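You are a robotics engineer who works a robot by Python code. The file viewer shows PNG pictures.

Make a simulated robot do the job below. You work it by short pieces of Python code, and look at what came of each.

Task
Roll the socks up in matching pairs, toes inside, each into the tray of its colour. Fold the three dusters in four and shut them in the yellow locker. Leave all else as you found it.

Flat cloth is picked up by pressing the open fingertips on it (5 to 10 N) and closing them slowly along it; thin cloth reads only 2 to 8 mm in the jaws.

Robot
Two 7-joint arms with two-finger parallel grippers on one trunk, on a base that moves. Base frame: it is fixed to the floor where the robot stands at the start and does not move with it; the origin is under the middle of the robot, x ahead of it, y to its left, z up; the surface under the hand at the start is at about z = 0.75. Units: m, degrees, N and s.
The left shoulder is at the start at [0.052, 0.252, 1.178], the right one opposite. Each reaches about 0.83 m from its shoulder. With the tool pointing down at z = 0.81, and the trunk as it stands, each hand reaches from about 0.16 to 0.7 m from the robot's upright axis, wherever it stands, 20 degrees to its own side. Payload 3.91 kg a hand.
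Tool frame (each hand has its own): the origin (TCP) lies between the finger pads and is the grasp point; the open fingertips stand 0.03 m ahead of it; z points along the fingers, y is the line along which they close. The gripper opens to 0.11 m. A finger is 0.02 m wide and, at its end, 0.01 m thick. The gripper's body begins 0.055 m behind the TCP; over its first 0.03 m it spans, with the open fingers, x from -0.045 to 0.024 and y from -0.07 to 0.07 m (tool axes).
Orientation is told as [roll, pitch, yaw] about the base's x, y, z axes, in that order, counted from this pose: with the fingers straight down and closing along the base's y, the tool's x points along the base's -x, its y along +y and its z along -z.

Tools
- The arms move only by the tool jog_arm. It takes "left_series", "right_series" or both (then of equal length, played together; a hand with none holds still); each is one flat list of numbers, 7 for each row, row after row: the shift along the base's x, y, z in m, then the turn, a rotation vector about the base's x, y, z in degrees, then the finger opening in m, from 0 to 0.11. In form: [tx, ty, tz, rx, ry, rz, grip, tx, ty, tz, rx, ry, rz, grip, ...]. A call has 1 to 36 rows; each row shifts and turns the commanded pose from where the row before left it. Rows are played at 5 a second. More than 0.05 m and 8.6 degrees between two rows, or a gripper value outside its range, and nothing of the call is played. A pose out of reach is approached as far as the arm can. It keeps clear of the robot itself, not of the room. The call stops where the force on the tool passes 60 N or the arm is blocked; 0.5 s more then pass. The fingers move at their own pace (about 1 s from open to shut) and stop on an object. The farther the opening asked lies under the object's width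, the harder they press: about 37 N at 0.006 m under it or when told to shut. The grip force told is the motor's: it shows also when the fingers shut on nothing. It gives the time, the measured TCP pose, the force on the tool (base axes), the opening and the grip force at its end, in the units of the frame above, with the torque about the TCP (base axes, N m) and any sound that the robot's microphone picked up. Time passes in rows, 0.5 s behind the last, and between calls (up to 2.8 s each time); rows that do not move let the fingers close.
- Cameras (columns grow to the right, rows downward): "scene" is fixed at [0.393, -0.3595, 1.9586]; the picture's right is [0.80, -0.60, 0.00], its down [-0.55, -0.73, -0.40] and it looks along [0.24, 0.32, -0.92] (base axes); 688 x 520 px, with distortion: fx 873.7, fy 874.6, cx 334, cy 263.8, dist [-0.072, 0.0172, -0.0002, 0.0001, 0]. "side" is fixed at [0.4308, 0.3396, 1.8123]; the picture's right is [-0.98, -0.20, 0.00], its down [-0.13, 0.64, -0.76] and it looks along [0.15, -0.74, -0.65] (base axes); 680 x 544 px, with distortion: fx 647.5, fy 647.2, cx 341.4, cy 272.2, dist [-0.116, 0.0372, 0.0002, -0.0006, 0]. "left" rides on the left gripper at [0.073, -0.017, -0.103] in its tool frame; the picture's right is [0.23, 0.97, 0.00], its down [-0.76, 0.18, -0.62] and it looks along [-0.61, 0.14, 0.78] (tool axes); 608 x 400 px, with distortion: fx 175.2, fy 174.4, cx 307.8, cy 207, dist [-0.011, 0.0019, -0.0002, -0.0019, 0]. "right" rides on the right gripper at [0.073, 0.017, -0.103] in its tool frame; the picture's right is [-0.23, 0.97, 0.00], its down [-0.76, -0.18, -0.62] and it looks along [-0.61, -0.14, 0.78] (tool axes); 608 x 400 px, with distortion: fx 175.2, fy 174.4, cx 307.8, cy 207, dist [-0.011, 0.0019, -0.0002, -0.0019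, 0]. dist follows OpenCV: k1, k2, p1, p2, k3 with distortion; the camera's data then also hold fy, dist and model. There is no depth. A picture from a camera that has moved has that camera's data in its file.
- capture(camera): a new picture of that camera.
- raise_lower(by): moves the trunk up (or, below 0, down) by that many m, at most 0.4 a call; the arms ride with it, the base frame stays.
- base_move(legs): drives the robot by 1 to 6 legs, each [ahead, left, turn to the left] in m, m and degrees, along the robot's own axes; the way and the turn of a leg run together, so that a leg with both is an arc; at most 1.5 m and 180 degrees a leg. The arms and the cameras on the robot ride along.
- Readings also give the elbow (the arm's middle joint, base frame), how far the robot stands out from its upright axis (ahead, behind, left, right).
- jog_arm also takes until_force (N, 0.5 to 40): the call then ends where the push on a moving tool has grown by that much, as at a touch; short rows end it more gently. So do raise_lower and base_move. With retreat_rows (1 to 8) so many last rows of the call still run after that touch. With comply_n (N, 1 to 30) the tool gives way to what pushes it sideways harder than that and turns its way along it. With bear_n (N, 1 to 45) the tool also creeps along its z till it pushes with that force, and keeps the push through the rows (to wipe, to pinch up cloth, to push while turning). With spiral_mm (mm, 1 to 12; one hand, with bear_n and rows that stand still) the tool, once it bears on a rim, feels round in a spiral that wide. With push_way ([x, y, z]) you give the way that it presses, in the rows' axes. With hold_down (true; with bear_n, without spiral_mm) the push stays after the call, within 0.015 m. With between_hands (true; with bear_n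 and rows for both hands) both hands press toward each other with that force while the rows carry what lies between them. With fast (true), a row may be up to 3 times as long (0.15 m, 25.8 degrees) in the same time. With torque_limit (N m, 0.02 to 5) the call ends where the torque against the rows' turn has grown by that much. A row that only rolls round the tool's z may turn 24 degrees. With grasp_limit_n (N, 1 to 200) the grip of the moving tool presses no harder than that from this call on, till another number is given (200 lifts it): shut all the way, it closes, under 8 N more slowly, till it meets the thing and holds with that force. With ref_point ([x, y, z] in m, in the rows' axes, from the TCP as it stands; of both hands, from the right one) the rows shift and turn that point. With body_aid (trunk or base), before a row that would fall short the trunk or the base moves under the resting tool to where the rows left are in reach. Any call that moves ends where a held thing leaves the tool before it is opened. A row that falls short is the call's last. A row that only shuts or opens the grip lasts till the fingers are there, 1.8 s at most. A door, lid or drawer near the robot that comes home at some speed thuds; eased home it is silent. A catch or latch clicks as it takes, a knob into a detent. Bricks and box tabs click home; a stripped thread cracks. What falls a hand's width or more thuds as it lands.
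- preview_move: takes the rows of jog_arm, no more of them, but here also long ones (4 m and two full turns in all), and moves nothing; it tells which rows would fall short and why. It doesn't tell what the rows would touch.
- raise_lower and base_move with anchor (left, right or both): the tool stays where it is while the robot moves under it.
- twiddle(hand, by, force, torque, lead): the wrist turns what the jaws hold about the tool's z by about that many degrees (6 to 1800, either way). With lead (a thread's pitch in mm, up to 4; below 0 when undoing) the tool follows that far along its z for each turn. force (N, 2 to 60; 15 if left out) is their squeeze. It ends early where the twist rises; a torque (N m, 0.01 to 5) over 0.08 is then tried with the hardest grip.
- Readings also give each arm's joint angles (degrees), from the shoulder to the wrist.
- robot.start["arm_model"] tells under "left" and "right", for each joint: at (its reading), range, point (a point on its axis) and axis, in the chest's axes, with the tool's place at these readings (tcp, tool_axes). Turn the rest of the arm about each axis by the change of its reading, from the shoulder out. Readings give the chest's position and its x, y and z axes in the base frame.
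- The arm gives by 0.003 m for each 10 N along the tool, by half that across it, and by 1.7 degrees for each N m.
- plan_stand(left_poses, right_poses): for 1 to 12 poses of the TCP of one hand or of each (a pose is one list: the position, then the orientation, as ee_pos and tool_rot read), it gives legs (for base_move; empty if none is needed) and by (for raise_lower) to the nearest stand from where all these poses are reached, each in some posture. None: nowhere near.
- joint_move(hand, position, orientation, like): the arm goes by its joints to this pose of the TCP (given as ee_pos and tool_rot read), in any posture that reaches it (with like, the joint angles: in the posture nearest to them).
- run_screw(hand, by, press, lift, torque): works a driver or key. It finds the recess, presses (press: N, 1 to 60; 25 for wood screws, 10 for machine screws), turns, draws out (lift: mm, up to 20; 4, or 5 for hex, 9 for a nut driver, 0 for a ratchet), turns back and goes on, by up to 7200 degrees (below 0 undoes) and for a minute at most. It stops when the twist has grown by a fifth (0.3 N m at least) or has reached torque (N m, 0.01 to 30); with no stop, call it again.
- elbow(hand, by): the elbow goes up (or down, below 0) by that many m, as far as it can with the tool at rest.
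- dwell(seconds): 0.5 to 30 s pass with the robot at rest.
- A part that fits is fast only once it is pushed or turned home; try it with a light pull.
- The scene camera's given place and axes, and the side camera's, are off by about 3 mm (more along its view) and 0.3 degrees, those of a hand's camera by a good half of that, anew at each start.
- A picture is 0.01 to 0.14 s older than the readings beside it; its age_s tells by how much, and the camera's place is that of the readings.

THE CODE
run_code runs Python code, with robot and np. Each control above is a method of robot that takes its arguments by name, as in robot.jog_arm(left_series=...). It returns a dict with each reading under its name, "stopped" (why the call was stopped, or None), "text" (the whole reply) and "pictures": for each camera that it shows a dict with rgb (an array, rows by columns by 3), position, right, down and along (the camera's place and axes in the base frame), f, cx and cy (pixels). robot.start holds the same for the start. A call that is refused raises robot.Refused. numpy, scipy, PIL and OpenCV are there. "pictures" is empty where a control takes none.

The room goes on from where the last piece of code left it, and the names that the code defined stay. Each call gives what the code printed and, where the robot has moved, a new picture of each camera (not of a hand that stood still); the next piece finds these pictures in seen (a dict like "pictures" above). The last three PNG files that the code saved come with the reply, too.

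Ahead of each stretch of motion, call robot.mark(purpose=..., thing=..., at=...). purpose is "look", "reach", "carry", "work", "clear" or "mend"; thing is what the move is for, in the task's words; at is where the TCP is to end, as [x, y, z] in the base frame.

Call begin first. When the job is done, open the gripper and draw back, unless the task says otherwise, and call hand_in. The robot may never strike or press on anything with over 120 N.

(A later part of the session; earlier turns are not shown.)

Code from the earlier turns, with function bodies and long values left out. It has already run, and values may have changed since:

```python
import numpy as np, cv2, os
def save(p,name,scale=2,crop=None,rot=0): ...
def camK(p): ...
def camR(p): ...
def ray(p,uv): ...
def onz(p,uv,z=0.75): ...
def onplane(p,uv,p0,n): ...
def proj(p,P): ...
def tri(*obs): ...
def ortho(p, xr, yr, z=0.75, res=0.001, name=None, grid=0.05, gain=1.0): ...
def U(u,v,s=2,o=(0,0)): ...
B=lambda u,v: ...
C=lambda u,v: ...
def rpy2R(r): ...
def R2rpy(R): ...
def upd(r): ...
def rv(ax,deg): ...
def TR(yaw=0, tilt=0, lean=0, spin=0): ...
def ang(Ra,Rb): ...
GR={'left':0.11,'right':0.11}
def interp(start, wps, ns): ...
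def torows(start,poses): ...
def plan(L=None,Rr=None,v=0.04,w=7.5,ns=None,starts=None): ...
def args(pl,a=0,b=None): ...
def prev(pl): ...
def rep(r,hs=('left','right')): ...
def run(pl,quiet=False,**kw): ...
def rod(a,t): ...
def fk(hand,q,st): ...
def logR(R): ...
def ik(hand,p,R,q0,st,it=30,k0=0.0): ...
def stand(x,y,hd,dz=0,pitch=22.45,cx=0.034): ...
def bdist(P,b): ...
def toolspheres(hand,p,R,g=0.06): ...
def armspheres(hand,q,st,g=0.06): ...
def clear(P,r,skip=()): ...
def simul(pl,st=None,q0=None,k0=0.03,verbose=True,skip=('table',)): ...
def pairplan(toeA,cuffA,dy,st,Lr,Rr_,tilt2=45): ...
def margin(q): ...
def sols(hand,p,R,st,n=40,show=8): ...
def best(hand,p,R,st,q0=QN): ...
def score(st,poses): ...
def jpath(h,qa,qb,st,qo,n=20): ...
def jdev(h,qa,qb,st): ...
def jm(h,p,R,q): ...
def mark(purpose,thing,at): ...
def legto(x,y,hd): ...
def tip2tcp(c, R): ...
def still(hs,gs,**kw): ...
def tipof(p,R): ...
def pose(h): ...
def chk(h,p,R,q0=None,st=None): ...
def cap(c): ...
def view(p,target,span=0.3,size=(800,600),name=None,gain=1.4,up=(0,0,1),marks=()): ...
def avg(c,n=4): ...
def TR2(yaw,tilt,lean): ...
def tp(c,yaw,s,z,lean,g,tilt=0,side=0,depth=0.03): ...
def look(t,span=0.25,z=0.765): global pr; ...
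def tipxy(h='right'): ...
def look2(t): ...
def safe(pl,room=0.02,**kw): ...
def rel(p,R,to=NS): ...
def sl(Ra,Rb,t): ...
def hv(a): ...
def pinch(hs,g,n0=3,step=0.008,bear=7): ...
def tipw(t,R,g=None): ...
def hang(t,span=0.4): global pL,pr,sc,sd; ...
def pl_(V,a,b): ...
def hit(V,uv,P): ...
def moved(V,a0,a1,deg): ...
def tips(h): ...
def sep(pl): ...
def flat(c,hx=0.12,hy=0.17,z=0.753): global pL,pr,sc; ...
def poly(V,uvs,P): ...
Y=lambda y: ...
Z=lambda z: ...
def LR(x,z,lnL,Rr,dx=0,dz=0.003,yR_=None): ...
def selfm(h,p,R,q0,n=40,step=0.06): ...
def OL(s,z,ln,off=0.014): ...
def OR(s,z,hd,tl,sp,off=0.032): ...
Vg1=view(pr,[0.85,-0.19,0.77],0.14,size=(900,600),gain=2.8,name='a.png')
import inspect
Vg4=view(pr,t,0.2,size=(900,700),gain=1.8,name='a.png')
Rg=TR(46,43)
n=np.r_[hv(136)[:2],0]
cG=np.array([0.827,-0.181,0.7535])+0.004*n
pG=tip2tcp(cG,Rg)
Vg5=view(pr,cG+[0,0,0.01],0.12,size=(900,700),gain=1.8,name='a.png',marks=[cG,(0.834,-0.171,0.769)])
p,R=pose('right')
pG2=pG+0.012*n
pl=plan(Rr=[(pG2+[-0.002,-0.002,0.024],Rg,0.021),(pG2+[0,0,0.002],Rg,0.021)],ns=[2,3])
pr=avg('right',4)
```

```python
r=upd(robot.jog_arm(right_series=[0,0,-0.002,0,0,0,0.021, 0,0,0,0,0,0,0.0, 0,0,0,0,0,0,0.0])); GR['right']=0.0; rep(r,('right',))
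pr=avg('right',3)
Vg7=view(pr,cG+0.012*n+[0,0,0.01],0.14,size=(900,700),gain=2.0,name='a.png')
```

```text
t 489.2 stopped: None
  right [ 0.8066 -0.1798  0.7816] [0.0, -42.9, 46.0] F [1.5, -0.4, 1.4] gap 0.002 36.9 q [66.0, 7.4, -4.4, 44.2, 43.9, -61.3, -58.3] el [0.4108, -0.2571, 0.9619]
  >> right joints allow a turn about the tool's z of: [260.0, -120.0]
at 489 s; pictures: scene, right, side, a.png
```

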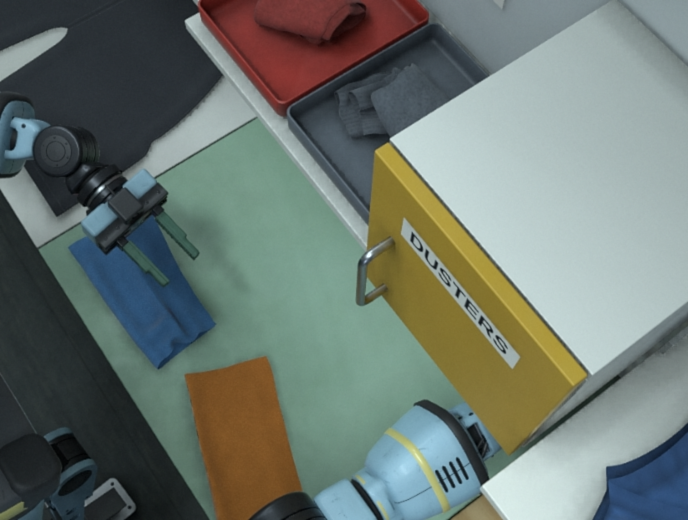

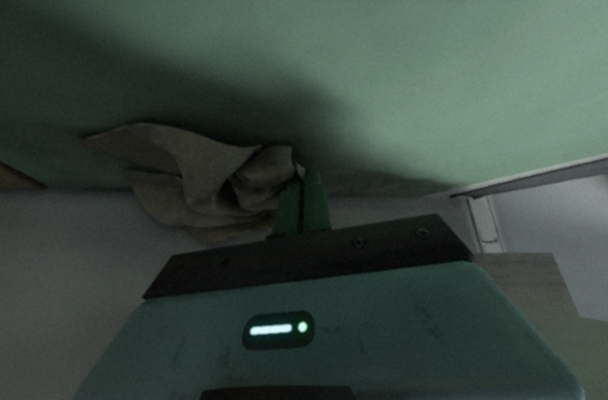

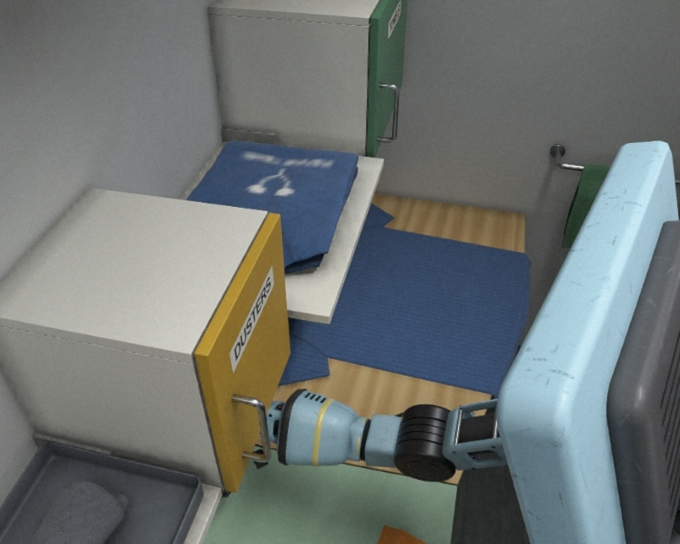

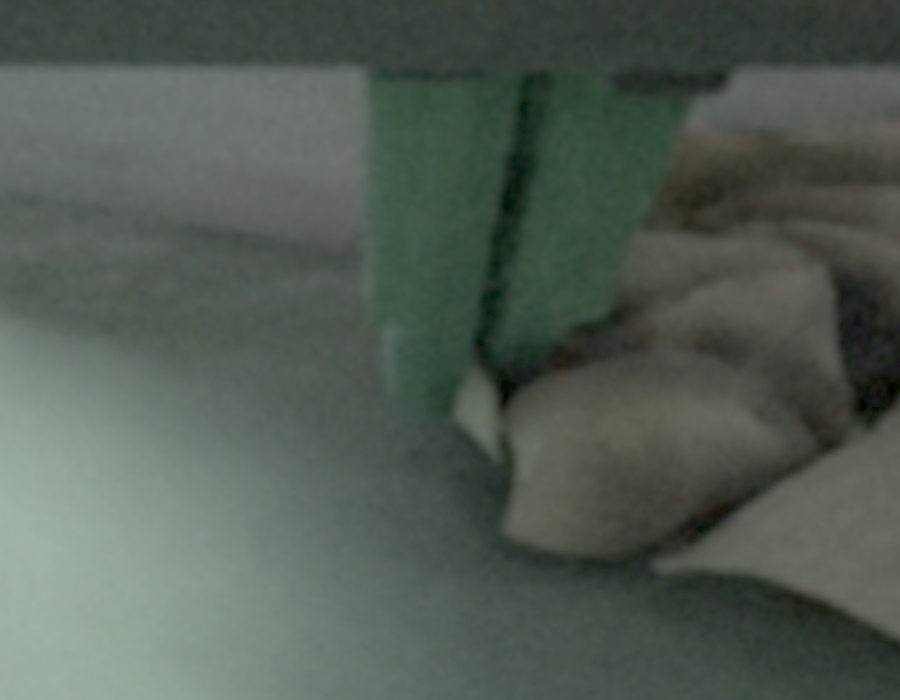

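```python
import types
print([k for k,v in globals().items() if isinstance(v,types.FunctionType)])
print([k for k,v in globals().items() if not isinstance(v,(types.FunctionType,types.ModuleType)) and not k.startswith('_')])
import linecache
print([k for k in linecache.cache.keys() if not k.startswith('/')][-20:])
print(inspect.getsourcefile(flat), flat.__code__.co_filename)
```

```text
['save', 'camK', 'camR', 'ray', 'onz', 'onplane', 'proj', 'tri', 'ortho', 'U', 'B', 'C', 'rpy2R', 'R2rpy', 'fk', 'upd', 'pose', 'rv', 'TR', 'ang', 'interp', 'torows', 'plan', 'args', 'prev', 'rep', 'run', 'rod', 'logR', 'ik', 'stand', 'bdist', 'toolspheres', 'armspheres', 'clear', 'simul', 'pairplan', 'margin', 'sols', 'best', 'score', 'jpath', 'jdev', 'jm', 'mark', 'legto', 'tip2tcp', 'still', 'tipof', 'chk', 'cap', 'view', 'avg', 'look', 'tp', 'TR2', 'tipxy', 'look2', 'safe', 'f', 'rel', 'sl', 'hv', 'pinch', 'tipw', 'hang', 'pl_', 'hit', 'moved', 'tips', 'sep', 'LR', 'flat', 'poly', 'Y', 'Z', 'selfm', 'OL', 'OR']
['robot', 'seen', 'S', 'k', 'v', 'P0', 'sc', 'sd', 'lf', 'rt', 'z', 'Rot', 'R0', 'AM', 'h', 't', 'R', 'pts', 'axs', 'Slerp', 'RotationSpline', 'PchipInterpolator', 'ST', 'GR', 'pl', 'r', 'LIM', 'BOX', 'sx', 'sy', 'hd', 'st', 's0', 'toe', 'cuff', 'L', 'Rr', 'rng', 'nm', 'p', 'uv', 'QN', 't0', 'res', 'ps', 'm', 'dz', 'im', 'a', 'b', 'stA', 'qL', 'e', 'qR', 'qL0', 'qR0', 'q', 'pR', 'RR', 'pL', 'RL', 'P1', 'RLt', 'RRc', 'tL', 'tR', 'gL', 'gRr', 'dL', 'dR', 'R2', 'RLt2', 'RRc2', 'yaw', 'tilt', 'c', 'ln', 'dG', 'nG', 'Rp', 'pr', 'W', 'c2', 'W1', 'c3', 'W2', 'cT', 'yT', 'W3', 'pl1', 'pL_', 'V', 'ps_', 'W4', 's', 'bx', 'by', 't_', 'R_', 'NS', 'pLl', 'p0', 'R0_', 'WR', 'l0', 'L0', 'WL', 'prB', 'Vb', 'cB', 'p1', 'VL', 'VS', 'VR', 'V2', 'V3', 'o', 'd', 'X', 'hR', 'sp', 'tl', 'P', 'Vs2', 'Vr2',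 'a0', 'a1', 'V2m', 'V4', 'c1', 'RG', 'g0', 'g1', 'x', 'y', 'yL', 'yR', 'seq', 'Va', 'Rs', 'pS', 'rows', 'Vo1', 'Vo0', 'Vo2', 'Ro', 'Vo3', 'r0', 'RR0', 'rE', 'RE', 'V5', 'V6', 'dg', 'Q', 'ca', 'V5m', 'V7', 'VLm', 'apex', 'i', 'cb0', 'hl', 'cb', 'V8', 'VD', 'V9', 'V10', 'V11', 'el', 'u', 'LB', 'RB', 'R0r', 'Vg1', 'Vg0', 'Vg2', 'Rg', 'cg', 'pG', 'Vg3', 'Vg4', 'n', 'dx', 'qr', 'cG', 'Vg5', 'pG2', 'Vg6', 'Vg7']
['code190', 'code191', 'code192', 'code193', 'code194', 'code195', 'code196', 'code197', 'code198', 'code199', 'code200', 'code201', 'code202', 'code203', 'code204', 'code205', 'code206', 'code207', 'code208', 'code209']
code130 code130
at 489 s; pictures: none, as the robot has not moved
```

```python
ks=[k for k in linecache.cache.keys() if k.startswith('code')]
out=[]
for k in ks:
    src=''.join(linecache.cache[k][2]) if len(linecache.cache[k])>1 else ''
    i=int(k[4:])
    if 140<=i<=201 and ('run(' in src or 'jog_arm' in src or 'base_move' in src or 'jm(' in src): out.append('#### %s\n%s'%(k,src))
txt='\n'.join(out); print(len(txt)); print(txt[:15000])
```

```text
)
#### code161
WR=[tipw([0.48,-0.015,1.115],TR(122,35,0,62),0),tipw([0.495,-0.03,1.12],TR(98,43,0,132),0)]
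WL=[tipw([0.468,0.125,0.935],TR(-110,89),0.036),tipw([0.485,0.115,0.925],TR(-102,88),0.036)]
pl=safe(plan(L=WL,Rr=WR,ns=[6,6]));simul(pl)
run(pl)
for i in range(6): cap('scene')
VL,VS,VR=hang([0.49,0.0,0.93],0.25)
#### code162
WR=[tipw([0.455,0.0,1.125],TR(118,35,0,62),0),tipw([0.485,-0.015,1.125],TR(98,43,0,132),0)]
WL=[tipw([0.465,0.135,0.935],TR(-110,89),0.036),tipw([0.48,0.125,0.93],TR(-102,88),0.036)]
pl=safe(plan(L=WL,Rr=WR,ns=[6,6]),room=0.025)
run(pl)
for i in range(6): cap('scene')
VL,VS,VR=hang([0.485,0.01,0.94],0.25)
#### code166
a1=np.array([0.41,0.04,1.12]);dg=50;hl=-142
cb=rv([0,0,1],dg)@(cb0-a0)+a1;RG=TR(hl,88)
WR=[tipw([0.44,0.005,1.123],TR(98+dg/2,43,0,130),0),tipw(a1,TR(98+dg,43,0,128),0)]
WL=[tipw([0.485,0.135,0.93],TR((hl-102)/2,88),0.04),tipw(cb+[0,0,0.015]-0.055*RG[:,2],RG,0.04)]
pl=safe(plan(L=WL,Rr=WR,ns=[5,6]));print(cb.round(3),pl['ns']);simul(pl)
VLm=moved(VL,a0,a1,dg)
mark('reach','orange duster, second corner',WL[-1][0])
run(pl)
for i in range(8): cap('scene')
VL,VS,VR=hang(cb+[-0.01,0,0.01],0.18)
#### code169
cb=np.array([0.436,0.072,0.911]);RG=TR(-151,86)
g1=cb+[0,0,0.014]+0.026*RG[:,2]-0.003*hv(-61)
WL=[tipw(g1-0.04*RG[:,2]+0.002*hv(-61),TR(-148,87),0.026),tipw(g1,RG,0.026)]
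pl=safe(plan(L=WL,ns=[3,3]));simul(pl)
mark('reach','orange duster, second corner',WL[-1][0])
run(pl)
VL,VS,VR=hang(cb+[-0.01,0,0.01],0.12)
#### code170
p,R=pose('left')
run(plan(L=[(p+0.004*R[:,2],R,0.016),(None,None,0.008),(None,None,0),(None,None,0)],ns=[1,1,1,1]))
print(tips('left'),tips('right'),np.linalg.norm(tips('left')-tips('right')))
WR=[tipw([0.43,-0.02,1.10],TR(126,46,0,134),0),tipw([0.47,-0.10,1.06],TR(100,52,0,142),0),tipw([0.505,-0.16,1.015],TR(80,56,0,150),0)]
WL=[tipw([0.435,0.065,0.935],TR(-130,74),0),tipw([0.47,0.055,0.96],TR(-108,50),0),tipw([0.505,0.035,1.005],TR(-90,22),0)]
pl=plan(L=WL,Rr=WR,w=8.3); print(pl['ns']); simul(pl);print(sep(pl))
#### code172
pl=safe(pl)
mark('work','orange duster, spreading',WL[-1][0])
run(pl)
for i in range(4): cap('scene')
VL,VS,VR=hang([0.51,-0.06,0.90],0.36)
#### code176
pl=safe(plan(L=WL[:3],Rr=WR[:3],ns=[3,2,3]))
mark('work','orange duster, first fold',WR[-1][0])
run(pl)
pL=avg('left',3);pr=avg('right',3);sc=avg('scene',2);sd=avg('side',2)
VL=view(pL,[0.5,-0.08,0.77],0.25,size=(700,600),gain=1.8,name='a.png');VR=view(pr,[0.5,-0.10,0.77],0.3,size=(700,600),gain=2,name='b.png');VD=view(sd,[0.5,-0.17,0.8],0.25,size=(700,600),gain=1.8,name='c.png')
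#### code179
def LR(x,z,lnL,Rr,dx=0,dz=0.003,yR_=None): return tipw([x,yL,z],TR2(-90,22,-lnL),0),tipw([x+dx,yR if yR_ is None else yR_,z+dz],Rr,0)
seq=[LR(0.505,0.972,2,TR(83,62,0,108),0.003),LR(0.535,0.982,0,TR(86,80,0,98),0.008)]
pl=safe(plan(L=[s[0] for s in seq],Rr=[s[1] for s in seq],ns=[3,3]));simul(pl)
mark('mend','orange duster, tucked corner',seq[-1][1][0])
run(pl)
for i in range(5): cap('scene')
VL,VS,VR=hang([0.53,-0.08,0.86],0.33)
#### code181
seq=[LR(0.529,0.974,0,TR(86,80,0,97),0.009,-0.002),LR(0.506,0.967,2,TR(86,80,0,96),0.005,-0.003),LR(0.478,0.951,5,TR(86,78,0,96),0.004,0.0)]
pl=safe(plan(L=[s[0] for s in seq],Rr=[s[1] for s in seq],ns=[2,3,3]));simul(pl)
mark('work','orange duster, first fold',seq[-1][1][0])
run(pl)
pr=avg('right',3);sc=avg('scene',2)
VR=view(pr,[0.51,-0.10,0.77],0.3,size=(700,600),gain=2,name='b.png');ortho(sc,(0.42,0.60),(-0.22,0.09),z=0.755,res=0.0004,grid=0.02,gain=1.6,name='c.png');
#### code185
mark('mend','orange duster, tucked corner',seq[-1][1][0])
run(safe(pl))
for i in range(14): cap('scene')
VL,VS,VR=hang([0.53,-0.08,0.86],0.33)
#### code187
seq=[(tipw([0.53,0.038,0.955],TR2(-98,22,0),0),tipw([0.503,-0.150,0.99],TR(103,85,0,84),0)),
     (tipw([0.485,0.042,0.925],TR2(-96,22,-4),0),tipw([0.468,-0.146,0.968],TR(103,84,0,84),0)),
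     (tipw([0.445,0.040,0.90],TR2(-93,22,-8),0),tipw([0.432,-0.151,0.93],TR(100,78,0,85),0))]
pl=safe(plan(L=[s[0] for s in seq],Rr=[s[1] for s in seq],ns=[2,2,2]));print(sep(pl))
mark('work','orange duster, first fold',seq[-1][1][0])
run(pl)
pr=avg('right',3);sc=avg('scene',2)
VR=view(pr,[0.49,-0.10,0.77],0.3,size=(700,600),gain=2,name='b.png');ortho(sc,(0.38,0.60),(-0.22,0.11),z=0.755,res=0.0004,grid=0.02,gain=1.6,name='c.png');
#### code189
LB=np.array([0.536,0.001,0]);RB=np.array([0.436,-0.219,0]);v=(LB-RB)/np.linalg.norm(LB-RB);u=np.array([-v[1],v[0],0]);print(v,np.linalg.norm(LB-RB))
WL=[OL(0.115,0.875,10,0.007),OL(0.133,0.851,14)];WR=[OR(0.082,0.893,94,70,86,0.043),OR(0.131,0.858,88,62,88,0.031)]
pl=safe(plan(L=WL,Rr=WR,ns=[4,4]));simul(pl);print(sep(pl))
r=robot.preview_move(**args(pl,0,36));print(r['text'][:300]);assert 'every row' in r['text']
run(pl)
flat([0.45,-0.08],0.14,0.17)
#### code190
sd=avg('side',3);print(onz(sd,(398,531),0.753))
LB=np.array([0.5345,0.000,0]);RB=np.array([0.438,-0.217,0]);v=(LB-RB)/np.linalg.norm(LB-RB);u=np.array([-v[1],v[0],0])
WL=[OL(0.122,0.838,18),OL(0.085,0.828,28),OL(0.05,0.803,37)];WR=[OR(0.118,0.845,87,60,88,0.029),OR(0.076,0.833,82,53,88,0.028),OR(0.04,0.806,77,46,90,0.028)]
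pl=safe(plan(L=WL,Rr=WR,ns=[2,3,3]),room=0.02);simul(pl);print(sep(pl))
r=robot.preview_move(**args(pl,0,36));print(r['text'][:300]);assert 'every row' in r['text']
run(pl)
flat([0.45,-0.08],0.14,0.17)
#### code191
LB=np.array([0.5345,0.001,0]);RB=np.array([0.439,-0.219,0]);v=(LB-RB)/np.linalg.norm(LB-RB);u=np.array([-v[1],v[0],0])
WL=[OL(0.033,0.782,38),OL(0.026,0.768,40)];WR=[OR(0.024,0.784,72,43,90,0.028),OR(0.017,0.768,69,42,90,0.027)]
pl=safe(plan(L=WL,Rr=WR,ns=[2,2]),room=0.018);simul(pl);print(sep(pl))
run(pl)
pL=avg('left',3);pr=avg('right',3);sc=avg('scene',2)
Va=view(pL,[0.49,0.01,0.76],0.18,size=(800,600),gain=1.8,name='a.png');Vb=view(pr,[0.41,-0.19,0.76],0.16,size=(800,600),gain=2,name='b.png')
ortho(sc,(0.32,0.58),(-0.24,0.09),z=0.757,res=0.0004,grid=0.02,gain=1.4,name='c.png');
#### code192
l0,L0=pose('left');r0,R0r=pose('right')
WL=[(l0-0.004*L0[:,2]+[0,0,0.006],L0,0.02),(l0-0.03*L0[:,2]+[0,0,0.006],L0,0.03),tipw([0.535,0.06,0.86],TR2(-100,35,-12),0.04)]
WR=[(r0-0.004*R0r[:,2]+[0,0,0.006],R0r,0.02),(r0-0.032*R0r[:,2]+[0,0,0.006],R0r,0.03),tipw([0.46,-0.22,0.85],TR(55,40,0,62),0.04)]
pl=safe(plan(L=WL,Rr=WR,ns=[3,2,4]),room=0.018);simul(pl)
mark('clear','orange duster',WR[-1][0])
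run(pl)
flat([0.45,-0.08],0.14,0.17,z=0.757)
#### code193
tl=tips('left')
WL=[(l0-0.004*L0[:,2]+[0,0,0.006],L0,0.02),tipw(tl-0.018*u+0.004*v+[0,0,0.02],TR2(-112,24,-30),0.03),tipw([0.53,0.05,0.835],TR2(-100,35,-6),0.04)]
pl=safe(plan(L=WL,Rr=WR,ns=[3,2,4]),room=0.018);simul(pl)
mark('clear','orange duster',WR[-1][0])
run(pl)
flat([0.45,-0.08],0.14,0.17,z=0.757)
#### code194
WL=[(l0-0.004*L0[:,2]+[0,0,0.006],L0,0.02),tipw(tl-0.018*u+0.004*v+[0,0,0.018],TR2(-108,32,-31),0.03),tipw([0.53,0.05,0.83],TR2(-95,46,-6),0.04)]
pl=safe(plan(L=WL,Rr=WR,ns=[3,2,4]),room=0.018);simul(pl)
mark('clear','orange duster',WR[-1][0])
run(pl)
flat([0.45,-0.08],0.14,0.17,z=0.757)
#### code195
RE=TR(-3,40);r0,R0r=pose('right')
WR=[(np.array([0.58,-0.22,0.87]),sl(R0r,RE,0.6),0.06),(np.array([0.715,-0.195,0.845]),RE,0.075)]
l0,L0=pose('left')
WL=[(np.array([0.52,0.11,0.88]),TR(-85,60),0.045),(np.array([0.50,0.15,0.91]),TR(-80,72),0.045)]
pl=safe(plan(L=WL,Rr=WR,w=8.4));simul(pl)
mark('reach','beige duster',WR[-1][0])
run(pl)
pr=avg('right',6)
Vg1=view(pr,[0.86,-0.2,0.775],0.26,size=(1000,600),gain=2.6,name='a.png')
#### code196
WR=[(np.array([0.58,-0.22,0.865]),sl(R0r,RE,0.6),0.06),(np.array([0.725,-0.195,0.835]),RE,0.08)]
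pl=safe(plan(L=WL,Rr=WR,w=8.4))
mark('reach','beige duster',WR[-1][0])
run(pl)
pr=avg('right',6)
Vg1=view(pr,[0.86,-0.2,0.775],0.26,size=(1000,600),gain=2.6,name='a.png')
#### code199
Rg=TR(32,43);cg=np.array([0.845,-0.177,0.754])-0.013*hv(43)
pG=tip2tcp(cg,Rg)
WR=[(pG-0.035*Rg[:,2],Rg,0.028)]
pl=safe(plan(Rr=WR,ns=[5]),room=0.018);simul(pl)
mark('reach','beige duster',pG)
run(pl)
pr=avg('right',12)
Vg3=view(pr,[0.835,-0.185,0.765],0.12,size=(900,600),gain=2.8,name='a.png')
at 489 s; pictures: none, as the robot has not moved
```

```python
out=[]
for k in ks:
    src=''.join(linecache.cache[k][2]) if len(linecache.cache[k])>1 else ''
    i=int(k[4:])
    if 108<=i<=160 and ('run(' in src or 'jog_arm' in src or 'base_move' in src or 'jm(' in src): out.append('#### %s\n%s'%(k,src))
txt='\n'.join(out); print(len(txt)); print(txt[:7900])
```

```text
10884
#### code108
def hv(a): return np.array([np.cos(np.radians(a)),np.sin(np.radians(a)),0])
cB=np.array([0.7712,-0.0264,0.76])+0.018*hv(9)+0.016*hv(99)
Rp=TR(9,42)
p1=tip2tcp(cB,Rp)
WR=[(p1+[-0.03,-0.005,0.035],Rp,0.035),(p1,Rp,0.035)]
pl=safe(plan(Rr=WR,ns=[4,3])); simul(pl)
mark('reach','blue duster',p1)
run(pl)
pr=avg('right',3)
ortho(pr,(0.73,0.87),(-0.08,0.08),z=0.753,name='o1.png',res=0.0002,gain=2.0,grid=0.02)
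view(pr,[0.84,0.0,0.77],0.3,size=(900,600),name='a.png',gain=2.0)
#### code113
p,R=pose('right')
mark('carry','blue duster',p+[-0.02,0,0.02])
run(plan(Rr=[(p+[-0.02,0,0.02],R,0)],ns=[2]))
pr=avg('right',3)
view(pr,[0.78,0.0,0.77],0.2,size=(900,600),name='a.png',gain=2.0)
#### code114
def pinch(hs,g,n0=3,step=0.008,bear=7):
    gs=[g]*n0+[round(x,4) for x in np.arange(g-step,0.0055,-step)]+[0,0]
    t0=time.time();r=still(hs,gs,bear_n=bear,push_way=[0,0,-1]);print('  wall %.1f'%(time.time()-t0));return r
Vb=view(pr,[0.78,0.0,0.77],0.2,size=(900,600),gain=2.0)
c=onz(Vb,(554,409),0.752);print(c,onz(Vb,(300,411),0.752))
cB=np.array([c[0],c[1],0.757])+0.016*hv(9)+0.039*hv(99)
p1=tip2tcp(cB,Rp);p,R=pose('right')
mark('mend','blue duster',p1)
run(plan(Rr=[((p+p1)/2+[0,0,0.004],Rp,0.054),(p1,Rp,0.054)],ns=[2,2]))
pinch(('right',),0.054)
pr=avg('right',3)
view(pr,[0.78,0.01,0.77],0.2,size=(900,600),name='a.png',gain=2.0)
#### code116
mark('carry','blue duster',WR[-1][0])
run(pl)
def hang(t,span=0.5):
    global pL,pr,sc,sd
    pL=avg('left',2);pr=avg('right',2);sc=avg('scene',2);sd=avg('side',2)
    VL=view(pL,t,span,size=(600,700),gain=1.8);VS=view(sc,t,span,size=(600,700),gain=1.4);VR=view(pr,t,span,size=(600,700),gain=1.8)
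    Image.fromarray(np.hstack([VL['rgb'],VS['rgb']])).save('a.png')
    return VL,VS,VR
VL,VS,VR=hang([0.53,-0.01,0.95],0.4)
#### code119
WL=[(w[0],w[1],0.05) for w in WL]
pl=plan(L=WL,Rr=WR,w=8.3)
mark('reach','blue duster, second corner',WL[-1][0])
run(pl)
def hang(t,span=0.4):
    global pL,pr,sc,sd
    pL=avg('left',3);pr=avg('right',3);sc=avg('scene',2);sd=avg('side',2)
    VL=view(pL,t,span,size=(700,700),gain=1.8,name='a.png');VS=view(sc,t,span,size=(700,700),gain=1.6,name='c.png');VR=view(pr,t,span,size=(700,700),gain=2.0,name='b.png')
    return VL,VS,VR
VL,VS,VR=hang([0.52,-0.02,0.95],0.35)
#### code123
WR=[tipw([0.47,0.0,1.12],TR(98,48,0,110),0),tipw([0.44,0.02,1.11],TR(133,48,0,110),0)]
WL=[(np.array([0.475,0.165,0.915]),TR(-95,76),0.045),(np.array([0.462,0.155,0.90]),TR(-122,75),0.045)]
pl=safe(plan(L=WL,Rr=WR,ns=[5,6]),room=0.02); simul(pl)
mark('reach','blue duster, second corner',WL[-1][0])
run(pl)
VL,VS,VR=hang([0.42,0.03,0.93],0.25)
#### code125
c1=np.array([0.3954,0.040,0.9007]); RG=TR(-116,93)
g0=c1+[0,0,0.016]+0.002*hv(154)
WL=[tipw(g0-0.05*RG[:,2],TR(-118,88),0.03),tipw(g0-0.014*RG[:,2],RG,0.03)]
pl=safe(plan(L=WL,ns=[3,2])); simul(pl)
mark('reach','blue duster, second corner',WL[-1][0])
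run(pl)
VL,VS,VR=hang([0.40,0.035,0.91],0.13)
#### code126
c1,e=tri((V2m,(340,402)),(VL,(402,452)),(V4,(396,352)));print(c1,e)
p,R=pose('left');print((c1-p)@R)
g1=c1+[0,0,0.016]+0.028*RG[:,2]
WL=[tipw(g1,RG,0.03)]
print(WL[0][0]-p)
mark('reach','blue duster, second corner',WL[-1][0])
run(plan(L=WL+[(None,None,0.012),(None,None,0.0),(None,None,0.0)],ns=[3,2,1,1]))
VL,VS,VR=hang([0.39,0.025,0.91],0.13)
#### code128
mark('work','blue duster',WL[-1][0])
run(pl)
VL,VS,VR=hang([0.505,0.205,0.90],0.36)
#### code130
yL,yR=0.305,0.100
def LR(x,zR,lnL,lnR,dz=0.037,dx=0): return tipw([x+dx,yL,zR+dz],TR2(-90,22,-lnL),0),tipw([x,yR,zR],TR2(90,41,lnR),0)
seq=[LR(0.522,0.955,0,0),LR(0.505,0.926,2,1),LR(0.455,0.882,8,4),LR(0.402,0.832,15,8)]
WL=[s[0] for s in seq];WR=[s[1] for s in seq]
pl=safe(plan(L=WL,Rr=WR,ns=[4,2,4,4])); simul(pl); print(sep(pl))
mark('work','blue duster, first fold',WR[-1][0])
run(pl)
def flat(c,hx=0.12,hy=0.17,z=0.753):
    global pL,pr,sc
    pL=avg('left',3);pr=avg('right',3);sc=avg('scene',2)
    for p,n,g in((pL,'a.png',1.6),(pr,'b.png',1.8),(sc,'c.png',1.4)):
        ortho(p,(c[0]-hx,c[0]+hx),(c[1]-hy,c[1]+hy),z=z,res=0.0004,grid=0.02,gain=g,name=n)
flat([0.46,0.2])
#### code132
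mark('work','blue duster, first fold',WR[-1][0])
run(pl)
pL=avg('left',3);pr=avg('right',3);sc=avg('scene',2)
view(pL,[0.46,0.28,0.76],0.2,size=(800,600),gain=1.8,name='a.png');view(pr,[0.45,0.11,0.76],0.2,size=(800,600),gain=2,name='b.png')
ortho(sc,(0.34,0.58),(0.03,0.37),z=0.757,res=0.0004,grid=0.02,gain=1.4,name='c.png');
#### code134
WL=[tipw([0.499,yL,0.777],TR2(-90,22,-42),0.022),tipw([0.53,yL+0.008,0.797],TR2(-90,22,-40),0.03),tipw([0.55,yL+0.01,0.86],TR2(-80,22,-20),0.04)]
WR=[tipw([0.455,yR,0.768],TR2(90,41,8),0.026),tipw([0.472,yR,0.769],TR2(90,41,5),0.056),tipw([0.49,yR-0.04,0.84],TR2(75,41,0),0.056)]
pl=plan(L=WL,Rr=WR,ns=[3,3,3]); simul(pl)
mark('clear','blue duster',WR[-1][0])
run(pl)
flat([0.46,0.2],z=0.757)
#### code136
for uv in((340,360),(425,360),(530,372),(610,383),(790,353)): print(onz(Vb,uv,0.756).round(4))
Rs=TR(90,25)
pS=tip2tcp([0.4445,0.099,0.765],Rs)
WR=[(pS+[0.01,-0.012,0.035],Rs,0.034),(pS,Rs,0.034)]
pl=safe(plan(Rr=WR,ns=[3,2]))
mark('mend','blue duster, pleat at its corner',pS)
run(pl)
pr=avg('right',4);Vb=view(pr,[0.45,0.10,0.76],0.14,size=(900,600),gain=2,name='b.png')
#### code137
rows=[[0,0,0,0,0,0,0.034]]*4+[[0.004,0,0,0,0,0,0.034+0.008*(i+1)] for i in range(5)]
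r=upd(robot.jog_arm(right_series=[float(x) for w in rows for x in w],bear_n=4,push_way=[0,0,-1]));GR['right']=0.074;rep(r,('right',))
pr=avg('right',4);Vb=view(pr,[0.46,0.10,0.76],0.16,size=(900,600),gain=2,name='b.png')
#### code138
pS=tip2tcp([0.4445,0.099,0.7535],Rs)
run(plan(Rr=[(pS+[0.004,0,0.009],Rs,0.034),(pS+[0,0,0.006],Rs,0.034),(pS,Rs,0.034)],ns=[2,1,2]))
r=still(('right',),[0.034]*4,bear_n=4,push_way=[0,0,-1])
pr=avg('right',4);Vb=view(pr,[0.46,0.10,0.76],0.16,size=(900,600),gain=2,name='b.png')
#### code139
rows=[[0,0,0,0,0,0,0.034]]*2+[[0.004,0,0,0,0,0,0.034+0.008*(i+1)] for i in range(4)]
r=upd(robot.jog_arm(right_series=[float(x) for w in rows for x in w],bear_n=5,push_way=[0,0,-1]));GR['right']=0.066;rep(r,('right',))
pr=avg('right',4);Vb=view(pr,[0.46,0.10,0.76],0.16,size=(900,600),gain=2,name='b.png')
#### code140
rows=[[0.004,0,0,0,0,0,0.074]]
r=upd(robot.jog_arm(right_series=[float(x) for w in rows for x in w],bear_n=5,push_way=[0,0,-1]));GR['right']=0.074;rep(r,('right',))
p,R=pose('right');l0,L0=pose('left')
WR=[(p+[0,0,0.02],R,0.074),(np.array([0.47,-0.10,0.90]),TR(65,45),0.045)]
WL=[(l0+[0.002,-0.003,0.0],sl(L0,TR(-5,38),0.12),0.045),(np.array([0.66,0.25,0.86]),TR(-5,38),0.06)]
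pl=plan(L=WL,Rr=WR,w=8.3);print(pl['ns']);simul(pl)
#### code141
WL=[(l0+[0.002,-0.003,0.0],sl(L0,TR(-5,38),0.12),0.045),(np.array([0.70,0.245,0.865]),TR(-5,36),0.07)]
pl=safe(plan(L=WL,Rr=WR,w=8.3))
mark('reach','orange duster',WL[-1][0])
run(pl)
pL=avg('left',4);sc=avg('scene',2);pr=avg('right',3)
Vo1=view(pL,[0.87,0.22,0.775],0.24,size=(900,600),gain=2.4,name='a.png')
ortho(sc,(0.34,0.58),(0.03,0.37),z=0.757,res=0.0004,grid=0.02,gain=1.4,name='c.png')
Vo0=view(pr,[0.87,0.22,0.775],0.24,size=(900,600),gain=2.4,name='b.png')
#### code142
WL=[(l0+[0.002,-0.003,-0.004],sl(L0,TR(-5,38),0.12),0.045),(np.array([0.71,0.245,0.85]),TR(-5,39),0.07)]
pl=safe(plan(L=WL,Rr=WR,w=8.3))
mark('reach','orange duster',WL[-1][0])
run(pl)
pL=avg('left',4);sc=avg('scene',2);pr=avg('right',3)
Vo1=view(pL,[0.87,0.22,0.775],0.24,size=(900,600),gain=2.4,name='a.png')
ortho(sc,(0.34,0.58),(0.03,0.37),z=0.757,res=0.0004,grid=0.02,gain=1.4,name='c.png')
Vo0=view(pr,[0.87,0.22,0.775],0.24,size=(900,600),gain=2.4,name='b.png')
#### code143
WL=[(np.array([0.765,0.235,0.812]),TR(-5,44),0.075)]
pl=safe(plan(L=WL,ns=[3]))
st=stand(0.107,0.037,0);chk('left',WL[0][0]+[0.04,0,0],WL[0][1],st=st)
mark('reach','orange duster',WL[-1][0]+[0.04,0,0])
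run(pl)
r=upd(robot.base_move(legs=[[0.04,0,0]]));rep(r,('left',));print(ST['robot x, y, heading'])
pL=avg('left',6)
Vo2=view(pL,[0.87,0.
at 489 s; pictures: none, as the robot has not moved
```

```python
print(txt[7900:15800])
```

```text
22,0.775],0.20,size=(1000,600),gain=2.6,name='a.png')
#### code145
Ro=TR(-5,46)
WL=[tipw([0.858,0.243,0.786],Ro,0.058),tipw([0.884,0.243,0.770],Ro,0.056),(None,None,0.02),(None,None,0),(None,None,0)]
pl=safe(plan(L=WL,ns=[2,2,3,2,1]));simul(pl)
mark('reach','orange duster',WL[1][0])
run(pl)
pL=avg('left',3);Vo3=view(pL,[0.87,0.24,0.775],0.20,size=(1000,600),gain=2.6,name='a.png')
#### code146
WL=[tipw([0.852,0.242,0.779],Ro,0.058),tipw([0.884,0.243,0.770],Ro,0.056),(None,None,0.02),(None,None,0),(None,None,0)]
pl=safe(plan(L=WL,ns=[2,2,3,2,1]),room=0.012)
mark('reach','orange duster',WL[1][0])
run(pl)
pL=avg('left',3);Vo3=view(pL,[0.87,0.24,0.775],0.20,size=(1000,600),gain=2.6,name='a.png')
#### code147
WL=[tipw([0.78,0.23,0.80],TR(-8,46),0),tipw([0.66,0.19,0.885],TR(-20,45),0),tipw([0.585,0.14,1.0],TR(-42,46),0),tipw([0.54,0.10,1.11],TR(-62,50),0)]
r0,RR0=pose('right');rE=np.array([0.485,-0.075,0.905]);RE=TR(70,80)
WR=[(r0+(rE-r0)*t,sl(RR0,RE,t),0.05) for t in(0.1,0.4,0.7,1)]
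pl=safe(plan(L=WL,Rr=WR,v=0.04));print(pl['ns']);simul(pl)
mark('carry','orange duster',WL[-1][0])
run(pl)
VL,VS,VR=hang([0.54,0.10,0.97],0.35)
#### code149
a0=tips('left');a1=np.array([0.52,0.09,1.14]);dg=-50
Q=rv([0,0,1],dg);ca=Q@(np.array([0.5643,0.0489,0.8944])-a0)+a1;print(ca)
RG=TR(101,98)
WL=[tipw((a0+a1)/2,TR(-87,50),0),tipw(a1,TR(-112,50),0)]
WR=[tipw([0.505,-0.05,0.915],TR(86,89),0.04),tipw(ca+[0,0,0.02]-0.07*RG[:,2],RG,0.036)]
pl=safe(plan(L=WL,Rr=WR,ns=[4,4]));simul(pl)
V5m=moved(V5,a0,a1,dg)
mark('reach','orange duster, lowest corner',WR[-1][0])
run(pl)
VL,VS,VR=hang(ca+[0,0.01,0.02],0.2)
#### code151
ca=np.array([0.485,0.038,0.923])
RG=TR(94,101,0,-18);print(RG.round(2))
g1=ca+0.027*RG[:,2]-0.016*RG[:,0]
WR=[tipw(g1-0.045*RG[:,2],RG,0.03),tipw(g1,RG,0.03)]
pl=safe(plan(Rr=WR,ns=[4,3]));simul(pl)
mark('reach','orange duster, lowest corner',WR[-1][0])
run(pl)
VL,VS,VR=hang(ca+[0.005,0.015,0.015],0.12)
#### code154
WR=[tipw([0.51,0.045,0.942],TR(66,82,0,-8),0),tipw([0.535,0.03,0.975],TR(56,58),0)]
WL=[tipw([0.525,0.10,1.13],TR(-107,52),0),tipw([0.53,0.12,1.115],TR(-102,56),0)]
pl=safe(plan(L=WL,Rr=WR,ns=[4,4]));print(sep(pl))
mark('work','orange duster, spreading',[0.515,-0.03,1.14])
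run(pl)
#### code155
WR=[tipw([0.522,-0.005,1.06],TR(72,38),0),tipw([0.515,-0.025,1.115],TR(85,30),0),(None,None,0),(None,None,0)]
WL=[tipw([0.52,0.14,1.06],TR(-96,64),0),tipw([0.51,0.10,0.985],TR(-90,74),0),tipw([0.508,0.10,0.97],TR(-88,76),0.04),tipw([0.50,0.115,0.905],TR(-86,82),0.04)]
pl=safe(plan(L=WL,Rr=WR,ns=[4,4,3,3]));print(sep(pl))
run(pl)
VL,VS,VR=hang([0.515,-0.01,0.93],0.35)
#### code158
a1=np.array([0.465,0.0,1.11]);dg=58
VLm=moved(VL,a0,a1,dg)
WR=[tipw([0.485,-0.01,1.113],TR(114,30),0),tipw(a1,TR(143,30),0)]
WL=[tipw([0.48,0.125,0.925],TR(-102,86),0.036),tipw([0.452,0.125,0.943],TR(-118,90),0.036)]
pl=safe(plan(L=WL,Rr=WR,ns=[5,6]));simul(pl)
mark('reach','orange duster, second corner',WL[-1][0])
run(pl)
cap('scene');VL,VS,VR=hang([0.425,0.05,0.94],0.2)
at 489 s; pictures: none, as the robot has not moved
```

```python
WR=[tipw([0.77,-0.135,0.795],TR(48,46),0),tipw([0.66,-0.075,0.875],TR(58,54),0),tipw([0.585,-0.03,0.99],TR(72,58),0),tipw([0.54,-0.005,1.115],TR(85,58),0)]
pl=plan(Rr=WR,v=0.036,w=8);print(pl['ns']);simul(pl)
r=robot.preview_move(**args(pl,0,36));print(r['text'][:400])
```

```text
[2, 4, 4, 4]
1 right [ 53.   9.  -6.  71.  44. -69. -48.] el [ 0.36 -0.26  0.91]
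5 right [ 40.  13. -10. 104.  53. -77. -38.] el [ 0.29 -0.29  0.88]
9 right [ 47.  19. -15. 120.  67. -85. -27.] el [ 0.32 -0.32  0.9 ]
13 right [ 68.  23. -21. 121.  86. -91. -14.] el [ 0.41 -0.33  0.98]
{'right err': (np.float64(0.0), 13), 'right room': (-0.011, 'handle', 10), 'right table': (0.054, 0), 'arms': (0.21, 8)}
every row is in reach
at 489 s; pictures: scene, side
```

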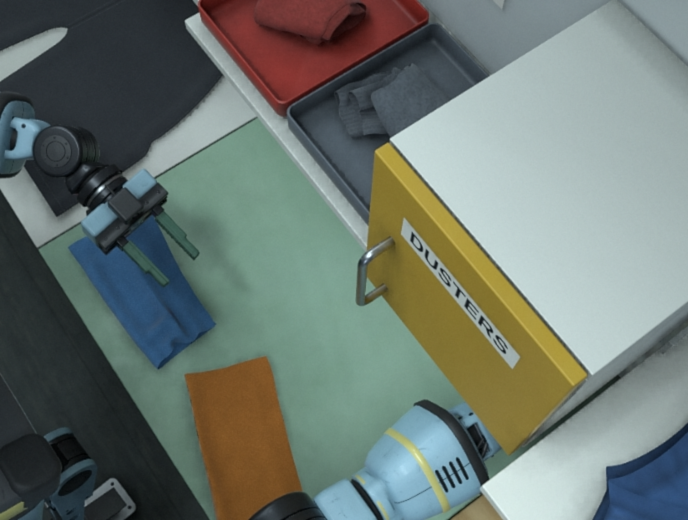

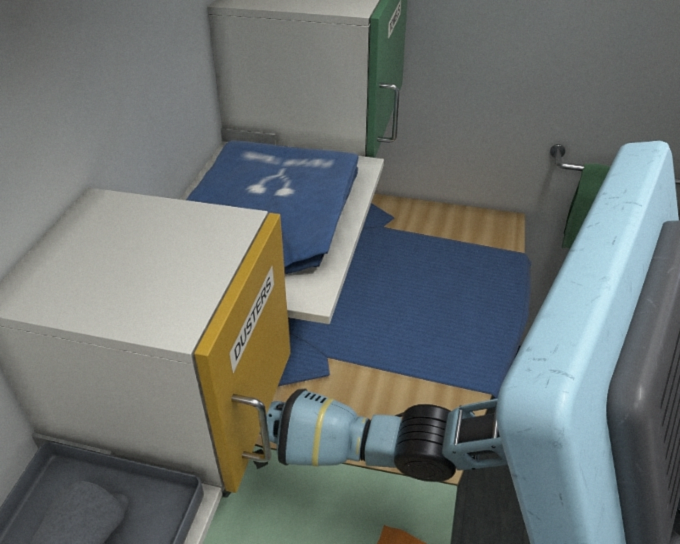

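```python
WR=[tipw([0.77,-0.13,0.795],TR(46,46),0),tipw([0.65,-0.06,0.865],TR(52,54),0),tipw([0.56,-0.015,0.985],TR(66,58),0),tipw([0.52,0.0,1.118],TR(82,58),0)]
pl=plan(Rr=WR,v=0.036,w=8);print(pl['ns']);simul(pl)
pl=safe(pl,room=0.025)
mark('carry','beige duster',WR[-1][0])
run(pl)
for i in range(6): cap('scene')
VL,VS,VR=hang([0.52,0.0,0.95],0.4)
```

```text
[2, 5, 5, 4]
1 right [ 53.   8.  -7.  73.  42. -68. -45.] el [ 0.35 -0.26  0.91]
6 right [ 36.  12. -13. 109.  45. -72. -31.] el [ 0.27 -0.28  0.87]
11 right [ 43.  20. -18. 128.  59. -82. -17.] el [ 0.3  -0.32  0.89]
15 right [ 68.  23. -21. 127.  83. -90.  -8.] el [ 0.4  -0.34  0.98]
{'right err': (np.float64(0.0), 15), 'right room': (0.016, 'handle', 11), 'right table': (0.055, 0), 'arms': (0.186, 10)}
{'right err': (np.float64(0.0), 15), 'right room': (0.016, 'handle', 11), 'right table': (0.055, 0), 'arms': (0.186, 10)}
1 right [ 53.   8.  -7.  73.  42. -68. -45.] el [ 0.35 -0.26  0.91]
6 right [ 36.  12. -13. 109.  45. -72. -31.] el [ 0.27 -0.28  0.87]
11 right [ 43.  20. -18. 128.  59. -82. -17.] el [ 0.3  -0.32  0.89]
15 right [ 68.  23. -21. 127.  83. -90.  -8.] el [ 0.4  -0.34  0.98]
{'right err': (np.float64(0.0), 15), 'right room': (0.016, 'handle', 11), 'right table': (0.055, 0), 'arms': (0.186, 10)}
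Traceback (most recent call last):
  File "code214", line 3, in <module>
    pl=safe(pl,room=0.025)
  File "code83", line 8, in safe
    if not ok: simul(pl,**kw);raise RuntimeError('plan not safe')
                              ^^^^^^^^^^^^^^^^^^^^^^^^^^^^^^^^^^^
RuntimeError: plan not safe
at 489 s; pictures: none, as the robot has not moved
```

```python
WR=[tipw([0.77,-0.13,0.795],TR(46,46),0),tipw([0.645,-0.055,0.86],TR(52,54),0),tipw([0.546,-0.01,0.98],TR(66,58),0),tipw([0.512,0.0,1.118],TR(82,58),0)]
pl=plan(Rr=WR,v=0.036,w=8);print(pl['ns'])
pl=safe(pl,room=0.022)
mark('carry','beige duster',WR[-1][0])
run(pl)
for i in range(6): cap('scene')
VL,VS,VR=hang([0.52,0.0,0.95],0.4)
```

```text
[2, 5, 5, 4]
{'right err': (np.float64(0.0), 15), 'right room': (0.029, 'locker', 2), 'right table': (0.056, 0), 'arms': (0.177, 10)}
t 493.0 stopped: None
  right [ 0.5076 -0.0256  1.1345] [0.4, -57.8, 81.5] F [2.2, -0.9, 1.4] gap 0.002 36.8 q [64.9, 16.3, -16.1, 129.1, 80.2, -98.0, -6.9] el [0.4009, -0.3011, 0.9632]
  >> right joints allow a turn about the tool's z of: [180.0, -160.0]
  wall 15.1
at 494 s; pictures: scene, right, side, a.png, c.png, b.png
```

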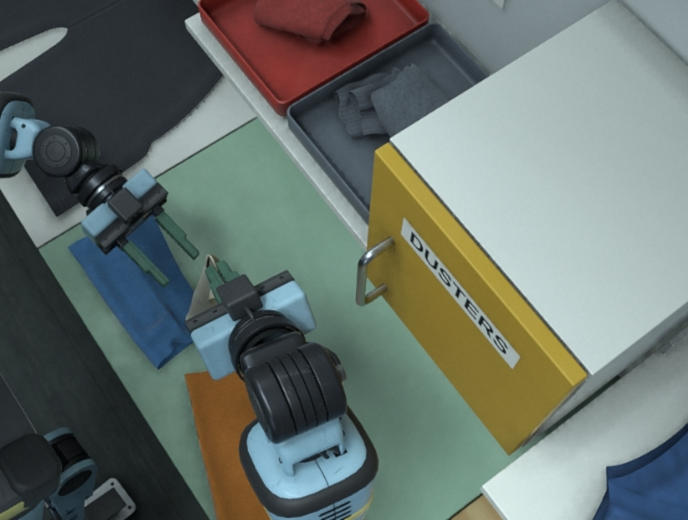

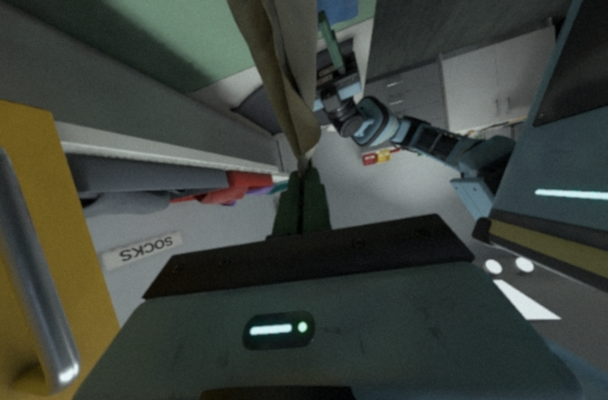

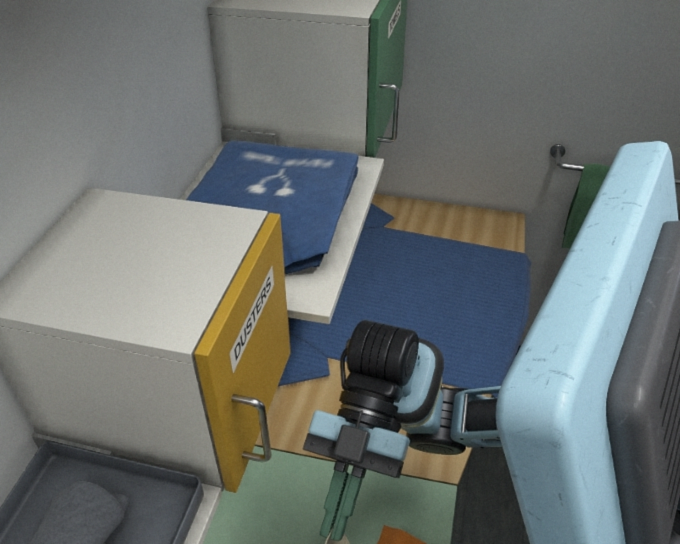

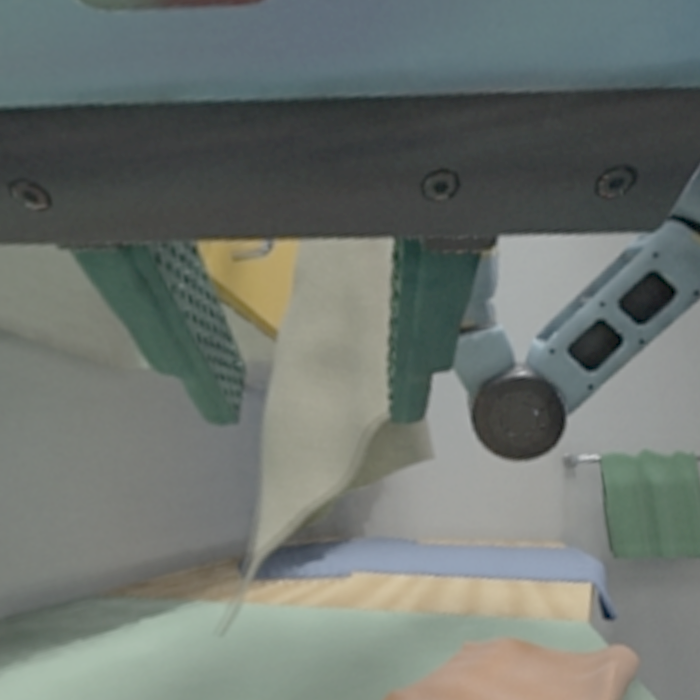

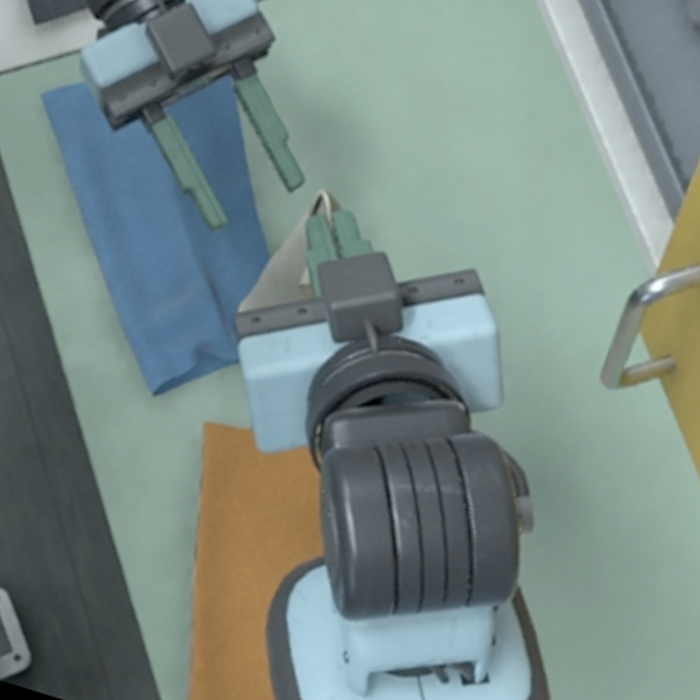

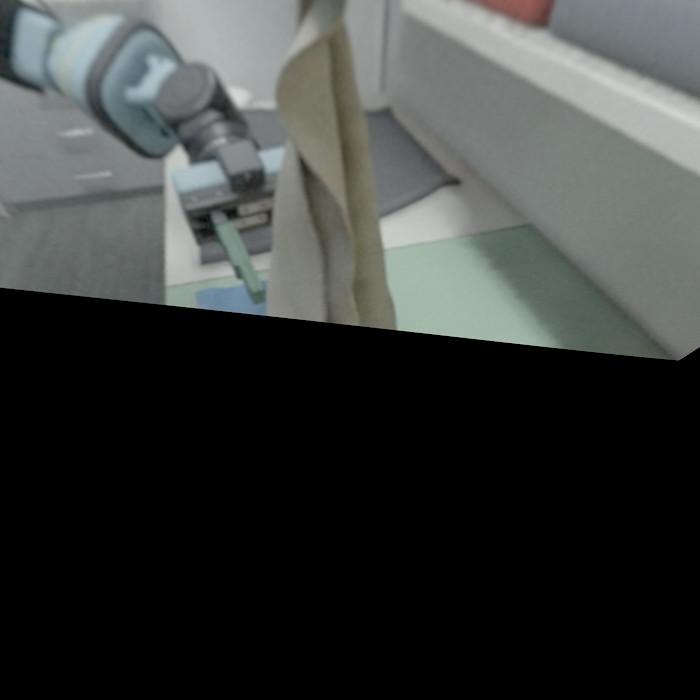

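```python
a0=tips('right');print(a0)
for uv in((222,636),(432,458),(385,420),(350,488),(255,570),(425,420)):
    print(uv,[hit(VL,uv,Y(y)).round(3) for y in(0.02,0,-0.03)])
pL=avg('left',6);sd=avg('side',4);sc=avg('scene',4);pr=avg('right',4)
VB1=view(pL,[0.49,-0.01,0.89],0.2,size=(800,800),gain=1.5,name='a.png')
VBs=view(sc,[0.49,0.0,0.93],0.16,size=(700,700),gain=1.5,name='c.png')
VBr=view(pr,[0.51,0.0,1.04],0.2,size=(700,700),gain=2.0,name='b.png')
```

```text
[ 5.11145031e-01 -4.62701016e-04  1.11851410e+00]
(222, 636) [array([0.578, 0.02 , 0.806]), array([0.588, 0.   , 0.8  ]), array([ 0.602, -0.03 ,  0.792])]
(432, 458) [array([0.475, 0.02 , 0.888]), array([0.476, 0.   , 0.889]), array([ 0.478, -0.03 ,  0.891])]
(385, 420) [array([0.498, 0.02 , 0.907]), array([0.501, 0.   , 0.909]), array([ 0.505, -0.03 ,  0.914])]
(350, 488) [array([0.516, 0.02 , 0.874]), array([0.52 , 0.   , 0.874]), array([ 0.527, -0.03 ,  0.874])]
(255, 570) [array([0.563, 0.02 , 0.835]), array([0.571, 0.   , 0.832]), array([ 0.584, -0.03 ,  0.828])]
(425, 420) [array([0.478, 0.02 , 0.906]), array([0.479, 0.   , 0.909]), array([ 0.481, -0.03 ,  0.913])]
at 497 s; pictures: a.png, c.png, b.png
```

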